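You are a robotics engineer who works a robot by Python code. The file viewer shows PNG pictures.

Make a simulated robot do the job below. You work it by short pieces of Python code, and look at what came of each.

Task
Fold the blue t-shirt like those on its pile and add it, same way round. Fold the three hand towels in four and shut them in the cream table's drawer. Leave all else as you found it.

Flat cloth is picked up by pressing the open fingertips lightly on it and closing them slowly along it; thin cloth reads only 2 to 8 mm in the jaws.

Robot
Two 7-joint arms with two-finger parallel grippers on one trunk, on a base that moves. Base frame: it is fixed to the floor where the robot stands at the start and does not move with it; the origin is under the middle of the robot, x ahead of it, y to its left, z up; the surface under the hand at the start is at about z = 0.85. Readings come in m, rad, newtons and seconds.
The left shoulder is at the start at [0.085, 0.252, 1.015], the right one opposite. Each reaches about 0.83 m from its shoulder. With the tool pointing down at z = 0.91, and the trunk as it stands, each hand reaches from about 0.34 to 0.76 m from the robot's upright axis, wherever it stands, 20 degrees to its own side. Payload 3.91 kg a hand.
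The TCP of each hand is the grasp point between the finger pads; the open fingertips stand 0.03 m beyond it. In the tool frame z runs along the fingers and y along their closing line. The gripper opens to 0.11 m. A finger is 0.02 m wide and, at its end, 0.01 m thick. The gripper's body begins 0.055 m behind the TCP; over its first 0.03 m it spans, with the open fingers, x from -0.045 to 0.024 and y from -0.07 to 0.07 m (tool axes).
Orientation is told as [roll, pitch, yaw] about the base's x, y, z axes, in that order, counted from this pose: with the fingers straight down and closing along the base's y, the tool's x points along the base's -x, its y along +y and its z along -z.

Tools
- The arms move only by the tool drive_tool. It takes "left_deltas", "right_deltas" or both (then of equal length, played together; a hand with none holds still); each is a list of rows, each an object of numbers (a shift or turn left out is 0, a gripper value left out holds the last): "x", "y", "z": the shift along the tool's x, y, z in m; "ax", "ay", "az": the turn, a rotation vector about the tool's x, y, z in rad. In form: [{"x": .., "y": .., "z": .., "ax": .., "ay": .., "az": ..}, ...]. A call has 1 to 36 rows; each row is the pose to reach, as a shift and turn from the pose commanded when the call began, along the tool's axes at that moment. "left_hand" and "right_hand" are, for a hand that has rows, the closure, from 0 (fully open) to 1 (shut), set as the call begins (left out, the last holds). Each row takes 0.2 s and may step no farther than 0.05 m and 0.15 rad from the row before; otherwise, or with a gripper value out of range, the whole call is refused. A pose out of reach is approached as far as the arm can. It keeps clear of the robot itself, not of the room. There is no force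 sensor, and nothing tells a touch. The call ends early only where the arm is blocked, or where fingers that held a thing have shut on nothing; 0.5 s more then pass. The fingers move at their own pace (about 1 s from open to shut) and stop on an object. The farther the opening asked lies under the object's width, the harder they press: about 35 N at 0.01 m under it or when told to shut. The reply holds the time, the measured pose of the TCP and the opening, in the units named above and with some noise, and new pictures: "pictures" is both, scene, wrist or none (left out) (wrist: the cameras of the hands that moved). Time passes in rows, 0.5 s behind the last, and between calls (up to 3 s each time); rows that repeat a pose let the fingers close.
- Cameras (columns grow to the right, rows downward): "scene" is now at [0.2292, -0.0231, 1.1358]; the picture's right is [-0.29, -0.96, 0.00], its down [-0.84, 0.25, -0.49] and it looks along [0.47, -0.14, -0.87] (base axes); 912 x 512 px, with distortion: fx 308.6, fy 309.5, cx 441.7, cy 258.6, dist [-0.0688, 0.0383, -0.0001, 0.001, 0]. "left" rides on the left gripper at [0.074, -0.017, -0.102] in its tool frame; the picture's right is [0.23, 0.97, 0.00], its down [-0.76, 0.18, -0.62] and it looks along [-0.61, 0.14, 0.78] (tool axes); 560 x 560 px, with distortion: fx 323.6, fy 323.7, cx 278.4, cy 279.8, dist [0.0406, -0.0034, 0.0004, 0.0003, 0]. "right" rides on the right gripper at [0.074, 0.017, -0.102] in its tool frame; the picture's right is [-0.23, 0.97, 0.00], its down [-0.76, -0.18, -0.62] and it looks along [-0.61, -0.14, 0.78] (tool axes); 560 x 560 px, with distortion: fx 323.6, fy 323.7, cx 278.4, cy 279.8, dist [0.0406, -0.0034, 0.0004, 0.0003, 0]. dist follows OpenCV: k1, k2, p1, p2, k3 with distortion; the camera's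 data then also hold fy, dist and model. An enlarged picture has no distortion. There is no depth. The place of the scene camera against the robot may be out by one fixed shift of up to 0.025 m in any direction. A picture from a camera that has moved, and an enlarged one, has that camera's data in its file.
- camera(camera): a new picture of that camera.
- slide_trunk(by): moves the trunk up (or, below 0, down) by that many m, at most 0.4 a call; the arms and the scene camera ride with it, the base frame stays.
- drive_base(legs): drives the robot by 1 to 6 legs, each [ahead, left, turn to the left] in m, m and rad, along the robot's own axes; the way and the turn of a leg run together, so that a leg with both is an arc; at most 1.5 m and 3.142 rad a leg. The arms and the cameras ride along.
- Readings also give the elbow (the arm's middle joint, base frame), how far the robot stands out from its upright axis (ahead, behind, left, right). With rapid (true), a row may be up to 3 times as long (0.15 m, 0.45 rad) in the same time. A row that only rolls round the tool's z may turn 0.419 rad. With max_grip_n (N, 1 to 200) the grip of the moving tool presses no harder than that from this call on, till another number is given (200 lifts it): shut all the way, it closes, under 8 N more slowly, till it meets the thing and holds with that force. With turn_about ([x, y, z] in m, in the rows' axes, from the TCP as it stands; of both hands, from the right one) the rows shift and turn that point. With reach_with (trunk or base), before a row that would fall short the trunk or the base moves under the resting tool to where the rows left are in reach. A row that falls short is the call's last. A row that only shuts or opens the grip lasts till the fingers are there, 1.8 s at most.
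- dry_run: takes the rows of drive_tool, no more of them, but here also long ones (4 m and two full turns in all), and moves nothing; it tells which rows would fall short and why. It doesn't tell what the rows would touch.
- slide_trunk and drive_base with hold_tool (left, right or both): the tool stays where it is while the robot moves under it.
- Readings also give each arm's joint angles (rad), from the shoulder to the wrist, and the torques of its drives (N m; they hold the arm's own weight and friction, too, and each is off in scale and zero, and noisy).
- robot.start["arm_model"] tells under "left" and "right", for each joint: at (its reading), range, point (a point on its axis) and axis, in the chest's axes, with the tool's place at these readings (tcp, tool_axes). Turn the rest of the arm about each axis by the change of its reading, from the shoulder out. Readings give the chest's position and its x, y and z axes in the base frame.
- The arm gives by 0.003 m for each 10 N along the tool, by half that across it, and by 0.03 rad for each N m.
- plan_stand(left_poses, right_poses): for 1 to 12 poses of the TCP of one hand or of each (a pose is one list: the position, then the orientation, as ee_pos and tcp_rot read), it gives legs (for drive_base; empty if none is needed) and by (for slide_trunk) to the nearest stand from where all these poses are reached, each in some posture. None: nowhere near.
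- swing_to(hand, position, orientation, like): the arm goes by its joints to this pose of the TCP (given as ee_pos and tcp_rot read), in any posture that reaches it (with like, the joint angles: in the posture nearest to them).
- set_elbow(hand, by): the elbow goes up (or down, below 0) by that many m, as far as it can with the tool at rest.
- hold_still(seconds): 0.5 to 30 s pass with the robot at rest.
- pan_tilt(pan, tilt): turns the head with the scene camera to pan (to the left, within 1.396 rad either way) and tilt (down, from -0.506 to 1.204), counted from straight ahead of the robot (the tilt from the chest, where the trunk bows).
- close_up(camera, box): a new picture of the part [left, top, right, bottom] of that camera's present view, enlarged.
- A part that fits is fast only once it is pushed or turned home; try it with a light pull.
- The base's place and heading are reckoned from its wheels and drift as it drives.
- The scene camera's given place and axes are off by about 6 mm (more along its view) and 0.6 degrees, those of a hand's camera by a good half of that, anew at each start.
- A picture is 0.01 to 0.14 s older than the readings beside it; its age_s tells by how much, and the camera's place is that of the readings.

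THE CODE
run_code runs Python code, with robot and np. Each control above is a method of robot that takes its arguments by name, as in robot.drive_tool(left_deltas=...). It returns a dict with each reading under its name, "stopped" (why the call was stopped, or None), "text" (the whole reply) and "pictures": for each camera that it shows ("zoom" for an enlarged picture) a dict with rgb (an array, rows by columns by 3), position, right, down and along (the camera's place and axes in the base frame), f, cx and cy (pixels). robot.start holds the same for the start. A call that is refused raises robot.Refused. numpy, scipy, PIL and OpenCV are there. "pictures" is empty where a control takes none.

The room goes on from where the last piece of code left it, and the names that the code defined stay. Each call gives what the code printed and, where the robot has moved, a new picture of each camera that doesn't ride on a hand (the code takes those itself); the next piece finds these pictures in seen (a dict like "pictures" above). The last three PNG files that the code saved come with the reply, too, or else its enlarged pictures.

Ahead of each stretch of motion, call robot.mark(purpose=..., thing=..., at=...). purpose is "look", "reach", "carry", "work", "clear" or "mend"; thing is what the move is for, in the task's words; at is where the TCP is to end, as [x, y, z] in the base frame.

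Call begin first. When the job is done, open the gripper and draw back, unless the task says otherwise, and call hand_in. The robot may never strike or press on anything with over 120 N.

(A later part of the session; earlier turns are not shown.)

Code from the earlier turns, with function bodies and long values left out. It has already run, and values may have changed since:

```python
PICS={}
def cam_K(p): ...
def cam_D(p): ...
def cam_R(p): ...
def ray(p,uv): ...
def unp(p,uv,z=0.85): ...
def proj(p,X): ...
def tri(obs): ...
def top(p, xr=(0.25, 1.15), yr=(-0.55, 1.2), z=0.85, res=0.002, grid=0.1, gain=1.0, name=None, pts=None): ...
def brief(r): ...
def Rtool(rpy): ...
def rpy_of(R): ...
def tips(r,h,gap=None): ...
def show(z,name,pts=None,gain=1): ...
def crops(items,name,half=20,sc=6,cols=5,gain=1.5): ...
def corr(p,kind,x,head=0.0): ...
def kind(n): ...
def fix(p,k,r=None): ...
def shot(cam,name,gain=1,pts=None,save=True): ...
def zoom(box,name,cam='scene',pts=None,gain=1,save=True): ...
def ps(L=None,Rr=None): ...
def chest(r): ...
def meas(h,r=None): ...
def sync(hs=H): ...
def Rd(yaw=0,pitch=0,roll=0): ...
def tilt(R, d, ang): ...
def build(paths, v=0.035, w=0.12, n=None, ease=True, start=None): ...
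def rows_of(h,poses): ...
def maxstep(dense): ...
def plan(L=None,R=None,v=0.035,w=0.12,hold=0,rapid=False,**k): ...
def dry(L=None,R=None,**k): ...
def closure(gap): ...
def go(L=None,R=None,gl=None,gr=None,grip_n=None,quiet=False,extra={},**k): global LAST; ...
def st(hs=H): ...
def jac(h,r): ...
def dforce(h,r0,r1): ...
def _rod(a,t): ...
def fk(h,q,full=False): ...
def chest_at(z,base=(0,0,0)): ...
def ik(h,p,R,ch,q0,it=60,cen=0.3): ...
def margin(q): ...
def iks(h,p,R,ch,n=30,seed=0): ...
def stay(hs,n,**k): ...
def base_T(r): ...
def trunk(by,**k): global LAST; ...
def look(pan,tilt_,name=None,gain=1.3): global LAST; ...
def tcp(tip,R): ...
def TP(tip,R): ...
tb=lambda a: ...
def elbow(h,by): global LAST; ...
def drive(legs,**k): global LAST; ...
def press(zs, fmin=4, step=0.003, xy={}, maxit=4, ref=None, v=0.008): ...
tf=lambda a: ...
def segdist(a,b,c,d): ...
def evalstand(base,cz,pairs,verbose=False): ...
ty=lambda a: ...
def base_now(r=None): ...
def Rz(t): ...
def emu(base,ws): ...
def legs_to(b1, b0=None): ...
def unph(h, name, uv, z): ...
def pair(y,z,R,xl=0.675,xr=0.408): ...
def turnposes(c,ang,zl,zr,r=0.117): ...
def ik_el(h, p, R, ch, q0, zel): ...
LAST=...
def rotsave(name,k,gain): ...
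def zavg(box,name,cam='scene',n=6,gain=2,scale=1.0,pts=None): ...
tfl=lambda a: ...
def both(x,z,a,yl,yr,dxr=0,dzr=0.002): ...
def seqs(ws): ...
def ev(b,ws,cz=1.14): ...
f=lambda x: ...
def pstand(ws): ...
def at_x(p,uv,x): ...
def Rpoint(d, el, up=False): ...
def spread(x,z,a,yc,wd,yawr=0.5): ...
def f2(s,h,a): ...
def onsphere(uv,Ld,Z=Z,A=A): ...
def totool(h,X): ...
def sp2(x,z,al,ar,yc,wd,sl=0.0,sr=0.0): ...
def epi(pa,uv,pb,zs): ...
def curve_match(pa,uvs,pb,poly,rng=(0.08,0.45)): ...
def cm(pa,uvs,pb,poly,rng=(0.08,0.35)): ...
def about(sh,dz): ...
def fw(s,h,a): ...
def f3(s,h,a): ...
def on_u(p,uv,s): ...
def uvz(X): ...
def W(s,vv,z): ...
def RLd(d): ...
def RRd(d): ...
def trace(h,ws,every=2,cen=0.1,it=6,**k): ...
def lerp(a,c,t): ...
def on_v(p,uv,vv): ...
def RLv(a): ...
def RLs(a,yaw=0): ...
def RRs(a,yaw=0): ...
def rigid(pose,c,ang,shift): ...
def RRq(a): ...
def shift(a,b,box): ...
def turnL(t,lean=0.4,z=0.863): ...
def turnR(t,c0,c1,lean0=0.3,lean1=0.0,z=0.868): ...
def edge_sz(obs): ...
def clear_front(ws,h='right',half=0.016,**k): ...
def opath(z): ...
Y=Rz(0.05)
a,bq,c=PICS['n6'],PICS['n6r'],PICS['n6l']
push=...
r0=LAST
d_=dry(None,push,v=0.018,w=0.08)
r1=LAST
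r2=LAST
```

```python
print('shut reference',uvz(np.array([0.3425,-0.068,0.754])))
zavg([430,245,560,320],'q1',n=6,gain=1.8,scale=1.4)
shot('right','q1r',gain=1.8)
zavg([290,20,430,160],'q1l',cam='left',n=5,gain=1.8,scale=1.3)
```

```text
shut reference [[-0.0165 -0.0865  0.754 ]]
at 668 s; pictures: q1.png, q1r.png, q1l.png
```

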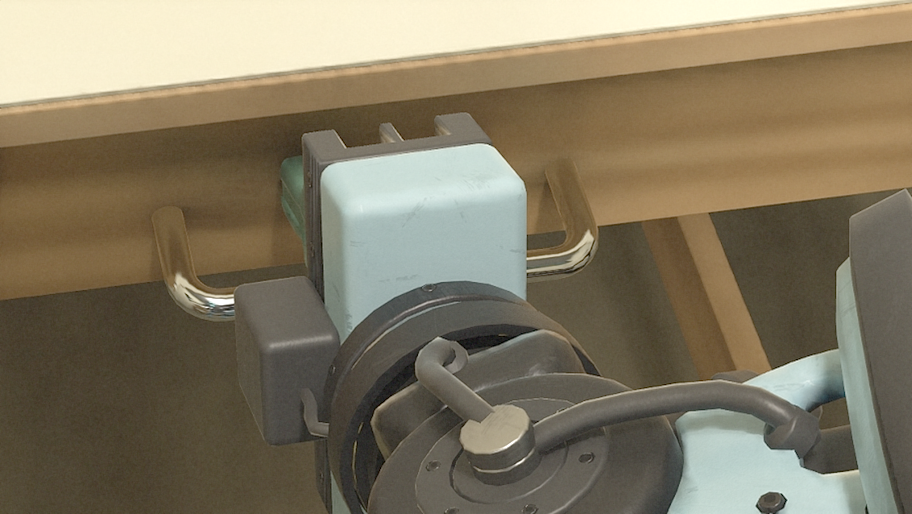

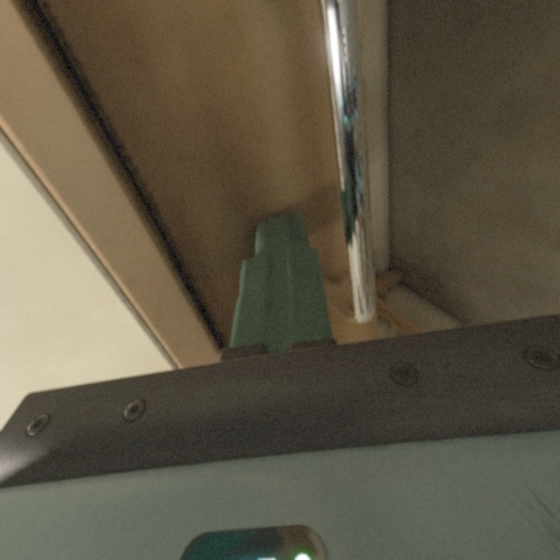

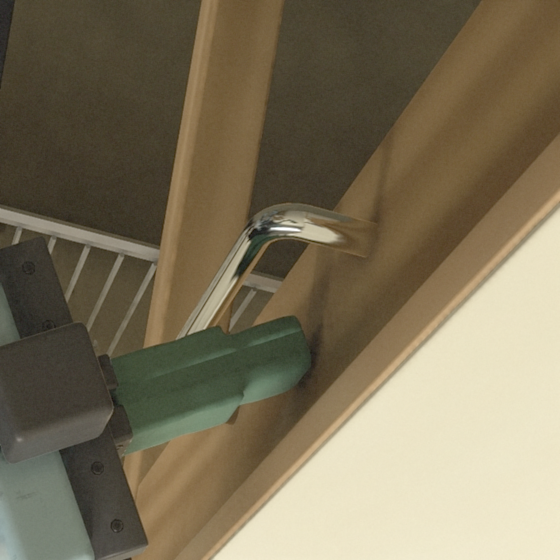

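```python
a,bq,c=PICS['q1'],PICS['q1r'],PICS['q1l']
print('bar z=.754',[uvz(unp(a,uv,0.754)) for uv in [(225,304),(540,263)]])
print('table edge',[uvz(unp(a,uv,0.849)) for uv in [(100,97),(700,24)]])
print('bar by rays',edge_sz([(a,[(225,304),(540,263)]),(bq,[(342,40),(363,290)])]))
print('left post root',uvz(tri([(a,(167,218)),(c,(368,240))])[0]), 'right post root',uvz(unp(a,(558,172),0.754)))
print(list(PICS.keys())[-150:])
```

```text
bar z=.754 [array([[-0.0152, -0.0339,  0.754 ]]), array([[-0.0147, -0.1362,  0.754 ]])]
table edge [array([[-0.0016,  0.0043,  0.849 ]]), array([[-0.0003, -0.1714,  0.849 ]])]
bar by rays [-0.0198  0.7617]
left post root [[ 0.008  -0.0191  0.7672]] right post root [[ 0.0193 -0.1521  0.754 ]]
['s0', 's1', 's2', 'z1', 'z2', 'z3', 's3', 'l1', 'r1', 'z4', 'z5', 'c1', 'c2', 'c3', 'l0', 'r0', 'z6', 's4', 's5', 'l2', 'r2', 'l3', 'r3', 's6', 'z7', 's7', 'l4', 'r4', 's8', 'z8', 'o1', 'o2', 'g1', 'z0', 's0.png', 'gl', 'gr', 'gl2', 'h1', 'hr', 'hl', 'h2', 'h2r', 'h2l', 'h3', 'h3r', 'h4', 'h4r', 'h4l', 'h5', 'h5r', 'h5l', 'h5lz', 'h6', 'h6r', 'h6l', 'h7', 'h7r', 'h7rb', 'gq', 'k1', 'k2', 'm1', 'm1r', 'm2', 'm2r', 'm3', 'm3r', 'm4r', 'm5r', 'm5', 'm6', 'm6r', 'm6l', 'm7', 'm7r', 'm7l', 'n1', 'n1r', 'n2', 'n2r', 'n3', 'n3r', 'n3l', 'n4', 'n4l', 'n4r', 'n5', 'n5r', 'n5l', 'n6', 'n6r', 'n6l', 'p1r', 'p1l', 'q1', 'q1r', 'q1l']
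at 668 s; pictures: none, as the robot has not moved
```

```python
sync(['right'])
back=[TP(W(-0.035,-0.079,0.80),RRd(0.55)),TP(W(-0.09,-0.10,0.84),RRd(0.7)),TP(W(-0.15,-0.16,0.88),RRd(0.9))]
trace('right',back,every=3,it=14)
d_=dry(None,back)
if 'every row' in d_['text']:
    robot.mark(purpose='clear',thing="cream table's drawer",at=back[-1][0].tolist())
    r=go(R=back,gr=0.04,grip_n=200,v=0.025)
    a=zavg([360,225,620,330],'f1',n=6,gain=1.8,scale=1.3)
    zavg([70,120,330,290],'f2',n=6,gain=1.6,scale=1.2)
    shot('left','f3',gain=1.5)
```

```text
0 [ 0.33 -0.06  0.8 ] [ 1.44  0.53 -1.9   1.77 -0.16 -1.22  0.31] el [ 0.11 -0.33  1.04] wr [ 0.17 -0.07  0.89] 0.0
3 [ 0.26 -0.08  0.84] [ 1.4   0.69 -1.79  2.12 -0.03 -1.38  0.14] el [ 0.08 -0.38  1.04] wr [ 0.11 -0.08  0.96] 0.0
6 [ 0.21 -0.13  0.89] [ 1.44  0.91 -1.68  2.41  0.26 -1.44  0.01] el [ 0.05 -0.44  1.08] wr [ 0.08 -0.13  1.03] 0.0
8 [ 0.19 -0.15  0.9 ] [ 1.45  1.02 -1.63  2.48  0.37 -1.42 -0.05] el [ 0.03 -0.46  1.09] wr [ 0.08 -0.16  1.05] 0.0
9 rows; every row is in reach
right [ 0.2064 -0.15    0.9018] err mm [11.8 -0.3 -1.7] rot err [-0.005 -0.005 -0.002] gap 0.04 q [ 1.72  0.99 -1.91  2.45  0.38 -1.35  0.08] elbow [ 0.05 -0.45  1.13]
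t 670.2 base [-0.1963, 0.0616, 0.005] chest [-0.1672, 0.063, 1.1957]
at 670 s; pictures: scene, f1.png, f2.png, f3.png
```

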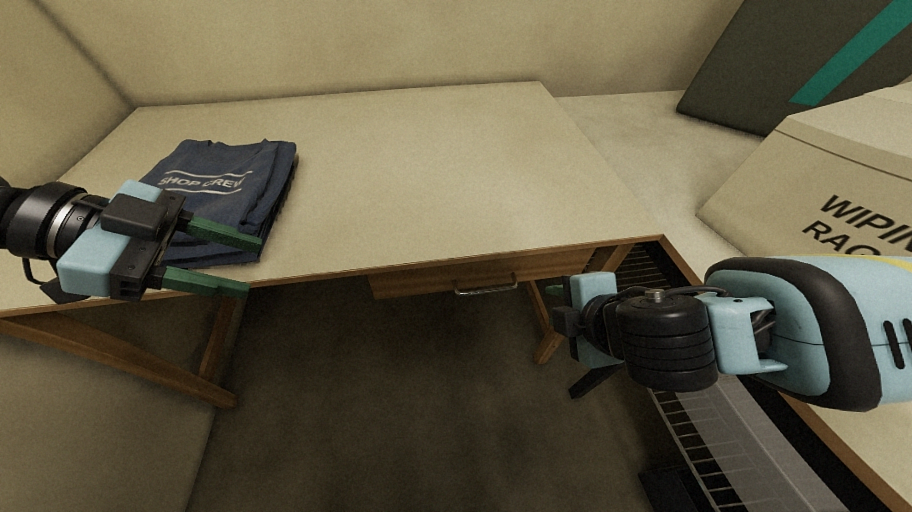

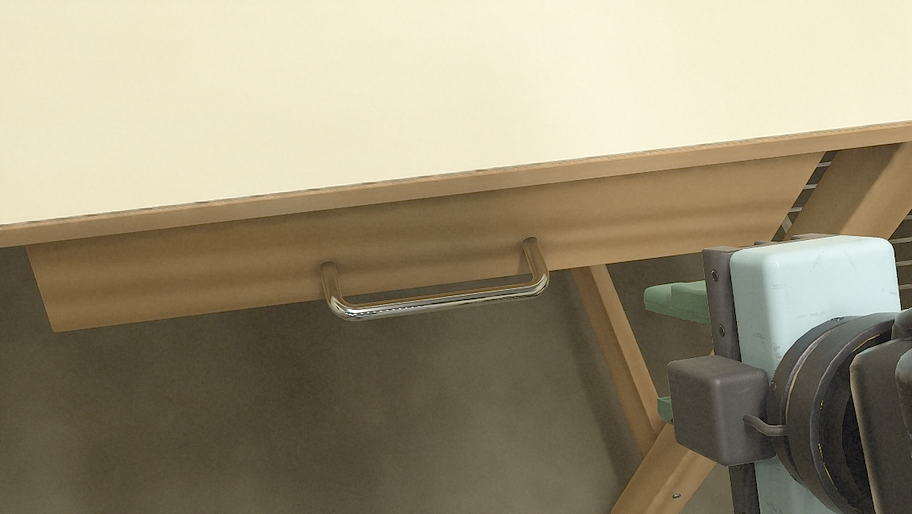

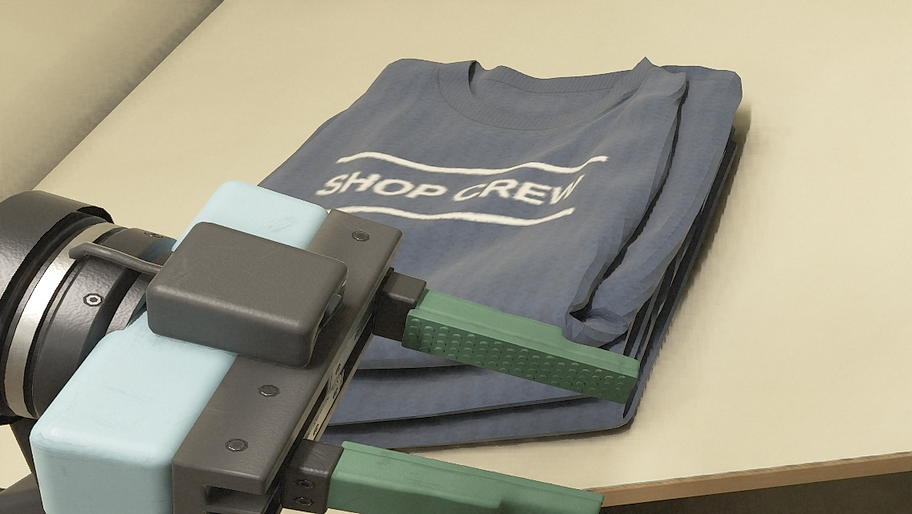

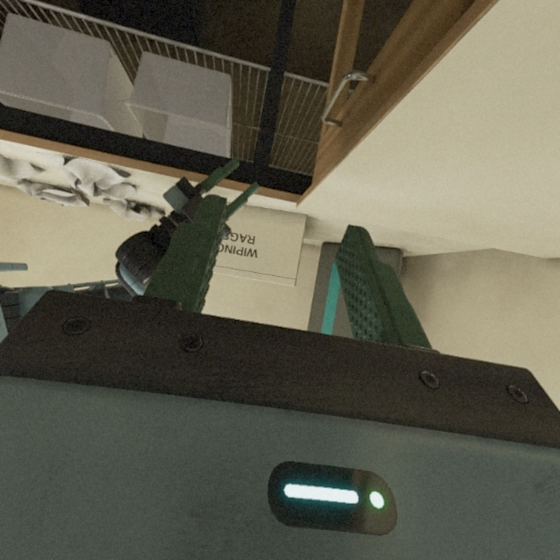

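```python
print('bar',[uvz(unp(a,uv,0.754)) for uv in [(365,311),(520,292)]],'edge',[uvz(unp(a,uv,0.849)) for uv in [(200,202),(700,145)]])
s3=shot('scene','sf',save=False); s0=PICS['s0.png']
print('carton',shift(s0,s3,[750,80,910,225]),'pile',shift(s0,s3,[200,120,320,215]))
st()
```

```text
bar [array([[-0.0248, -0.0387,  0.754 ]]), array([[-0.0253, -0.1364,  0.754 ]])] edge [array([[-0.0002,  0.0543,  0.849 ]]), array([[-0.0007, -0.2326,  0.849 ]])]
carton ((0.7480095321200082, -0.12011650284217978), 0.9008735186258952) pile ((-0.027788447456465803, -0.08831456872505328), 0.9442324346966213)
left [0.2194 0.2856 1.0385] err mm [-0.2 -0.2 -0.1] rot err [-0.002 -0.009 -0.001] gap 0.0554 q [ 1.23  1.21 -0.84  2.06  2.05 -1.09 -0.89] elbow [-0.03  0.62  1.11]
right [ 0.2064 -0.15    0.9018] err mm [11.8 -0.3 -1.7] rot err [-0.005 -0.005 -0.002] gap 0.04 q [ 1.72  0.99 -1.91  2.45  0.38 -1.35  0.08] elbow [ 0.05 -0.45  1.13]
t 670.2 base [-0.1963, 0.0616, 0.005] chest [-0.1672, 0.063, 1.1957]
at 670 s; pictures: none, as the robot has not moved
```

```python
q=PICS['q1']; ql=PICS['q1l']
f=zavg([430,245,560,320],'f4',n=8,gain=1.8,scale=1.4)
fl=zavg([290,20,430,160],'f4l',cam='left',n=6,gain=1.8,scale=1.3)
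print('open bar',uvz(unp(PICS['s0.png'],(527,438),0.754)))
```

```text
open bar [[-0.3055 -0.0855  0.754 ]]
at 670 s; pictures: f4.png, f4l.png
```

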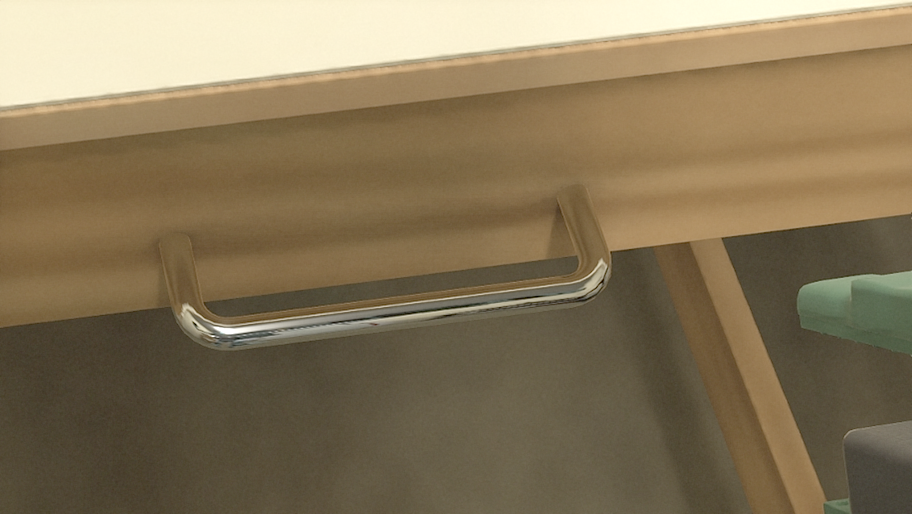

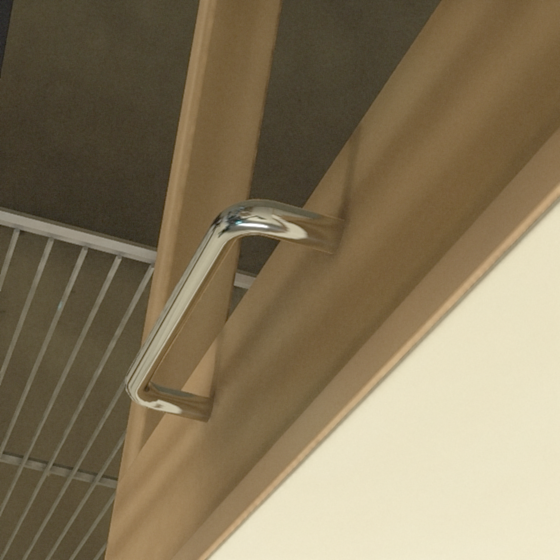

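```python
sync(['right'])
r0=LAST
p2=[TP(W(-0.055,-0.10,0.815),RRd(0.6)),TP(W(-0.005,-0.083,0.782),RRd(0.5)),TP(W(0.027,-0.083,0.779),RRd(0.5))]
d_=dry(None,p2,v=0.018)
if 'every row' in d_['text']:
    robot.mark(purpose='mend',thing="cream table's drawer",at=p2[-1][0].tolist())
    r=go(R=p2,gr=0.0,grip_n=25,v=0.018)
    print(uvz(tips(LAST,'right'))[6:],'F',dforce('right',r0,LAST).round(1))
    g=zavg([430,245,560,320],'f5',n=5,gain=1.8,scale=1.4)
    gl_=zavg([290,20,430,160],'f5l',cam='left',n=5,gain=1.8,scale=1.3)
```

```text
14 rows; every row is in reach
right [ 0.3463 -0.0633  0.7956] err mm [-13.2   0.3   2.2] rot err [-0.     0.008 -0.001] gap 0.0 q [ 1.47  0.52 -1.93  1.72 -0.16 -1.18  0.35] elbow [ 0.12 -0.33  1.04]
t 673.3 base [-0.1967, 0.0615, 0.005] chest [-0.171, 0.0624, 1.1958]
[[ 0.0186 -0.092   0.7898]
 [ 0.0186 -0.072   0.7898]] F [-25.2  -4.4   1.7]
at 673 s; pictures: scene, f5.png, f5l.png
```

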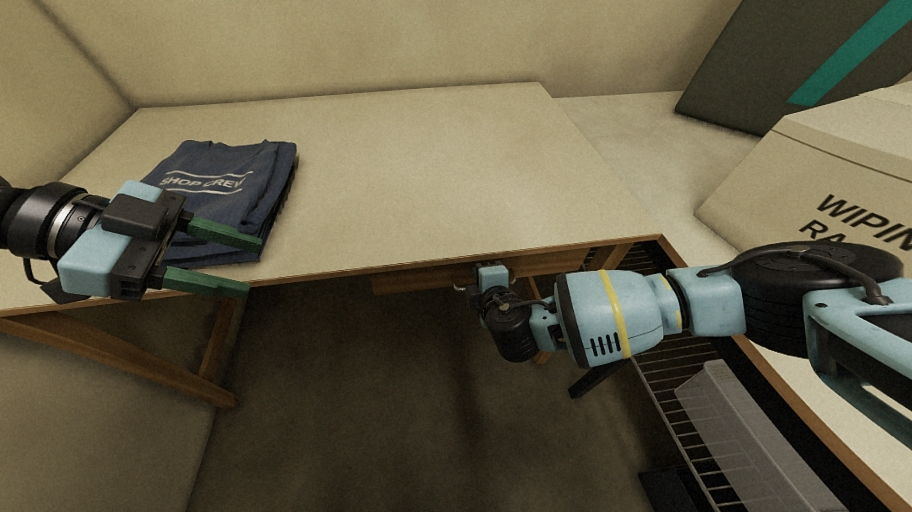

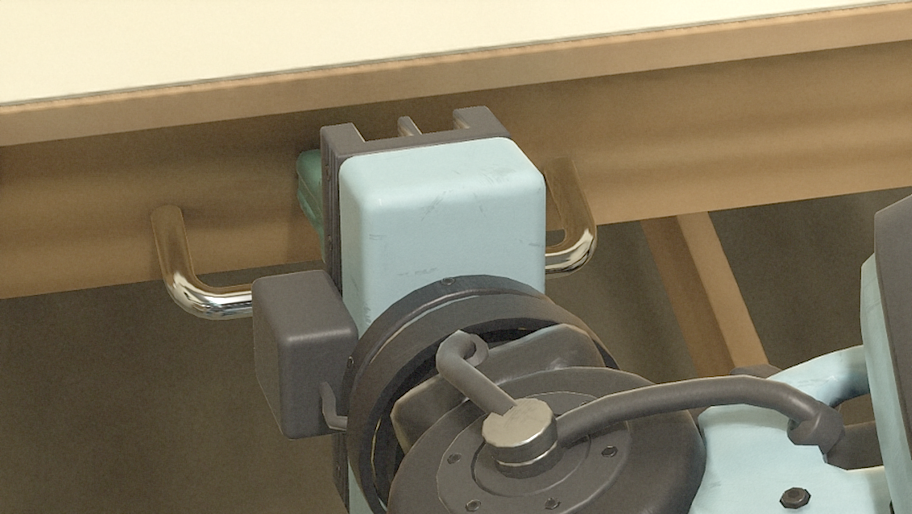

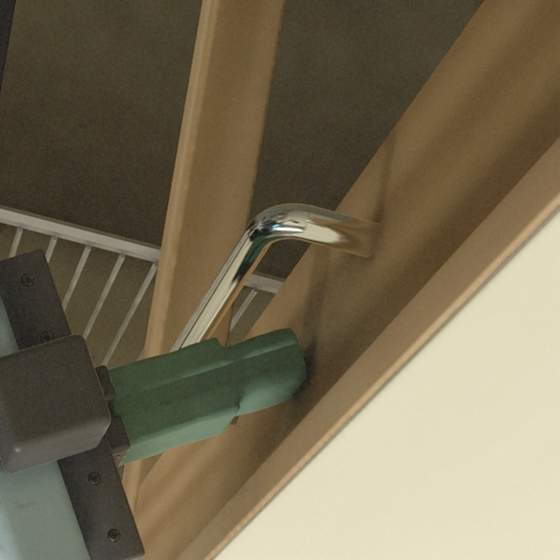

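```python
robot.mark(purpose='clear',thing="cream table's drawer",at=TP(W(-0.14,-0.15,0.875),RRd(0.88))[0].tolist())
r=go(R=[TP(W(-0.01,-0.083,0.787),RRd(0.5)),TP(W(-0.065,-0.09,0.82),RRd(0.6))],v=0.025)
r=go(R=[TP(W(-0.14,-0.15,0.875),RRd(0.88))],gr=0.07,grip_n=200,v=0.03)
g=zavg([430,245,560,320],'f6',n=6,gain=1.8,scale=1.4)
gl_=zavg([290,20,430,160],'f6l',cam='left',n=5,gain=1.8,scale=1.3)
```

```text
right [ 0.269  -0.0756  0.8378] err mm [-0.5 -0.1  0.9] rot err [0.006 0.006 0.002] gap 0.0 q [ 1.52  0.66 -1.95  2.1  -0.06 -1.38  0.28] elbow [ 0.1  -0.37  1.06]
t 675.1 base [-0.1963, 0.0616, 0.005] chest [-0.1674, 0.0629, 1.1953]
right [ 0.2027 -0.1395  0.8988] err mm [-0.8 -0.3  0.7] rot err [ 0.    -0.     0.002] gap 0.0705 q [ 1.69  0.95 -1.92  2.45  0.34 -1.37  0.11] elbow [ 0.06 -0.44  1.13]
t 676.7 base [-0.1963, 0.0616, 0.005] chest [-0.1681, 0.0629, 1.1968]
at 677 s; pictures: scene, f6.png, f6l.png
```

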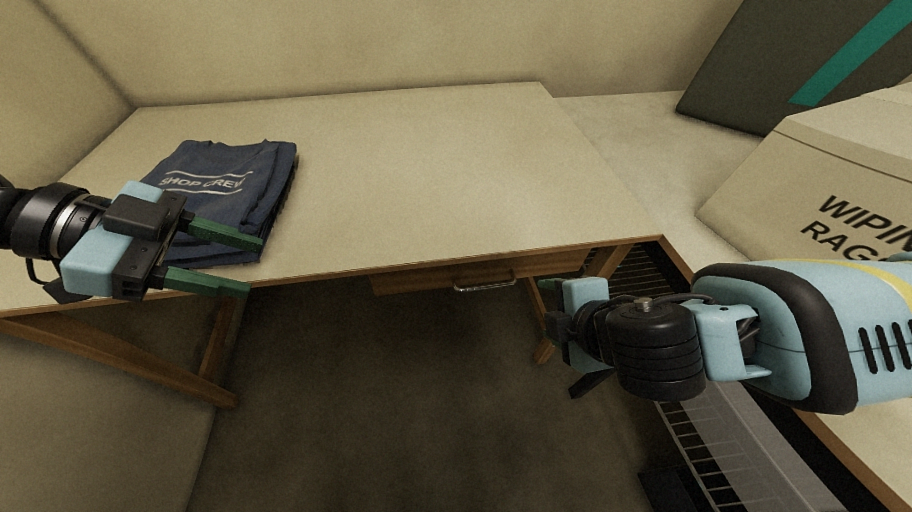

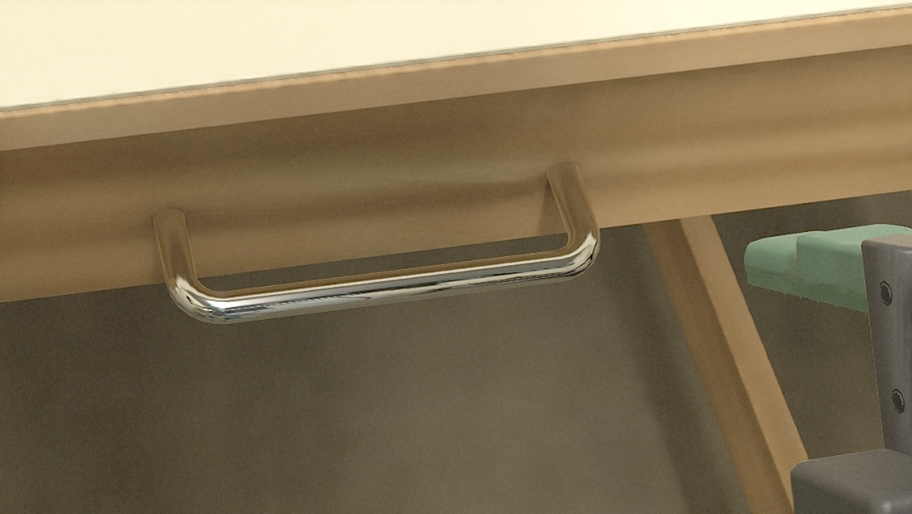

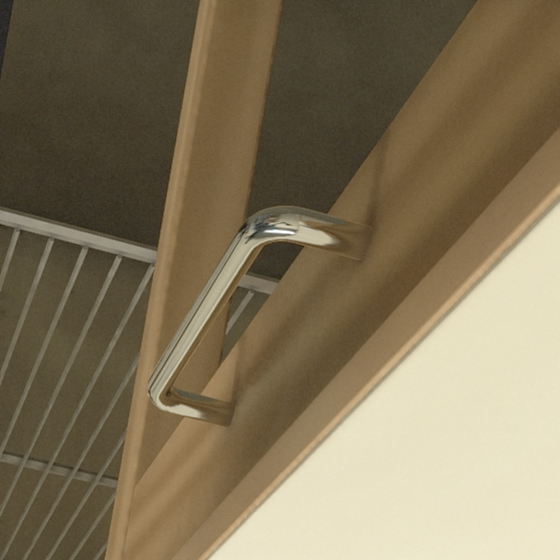

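Request:
hand_in()

```text
Handed in.
```

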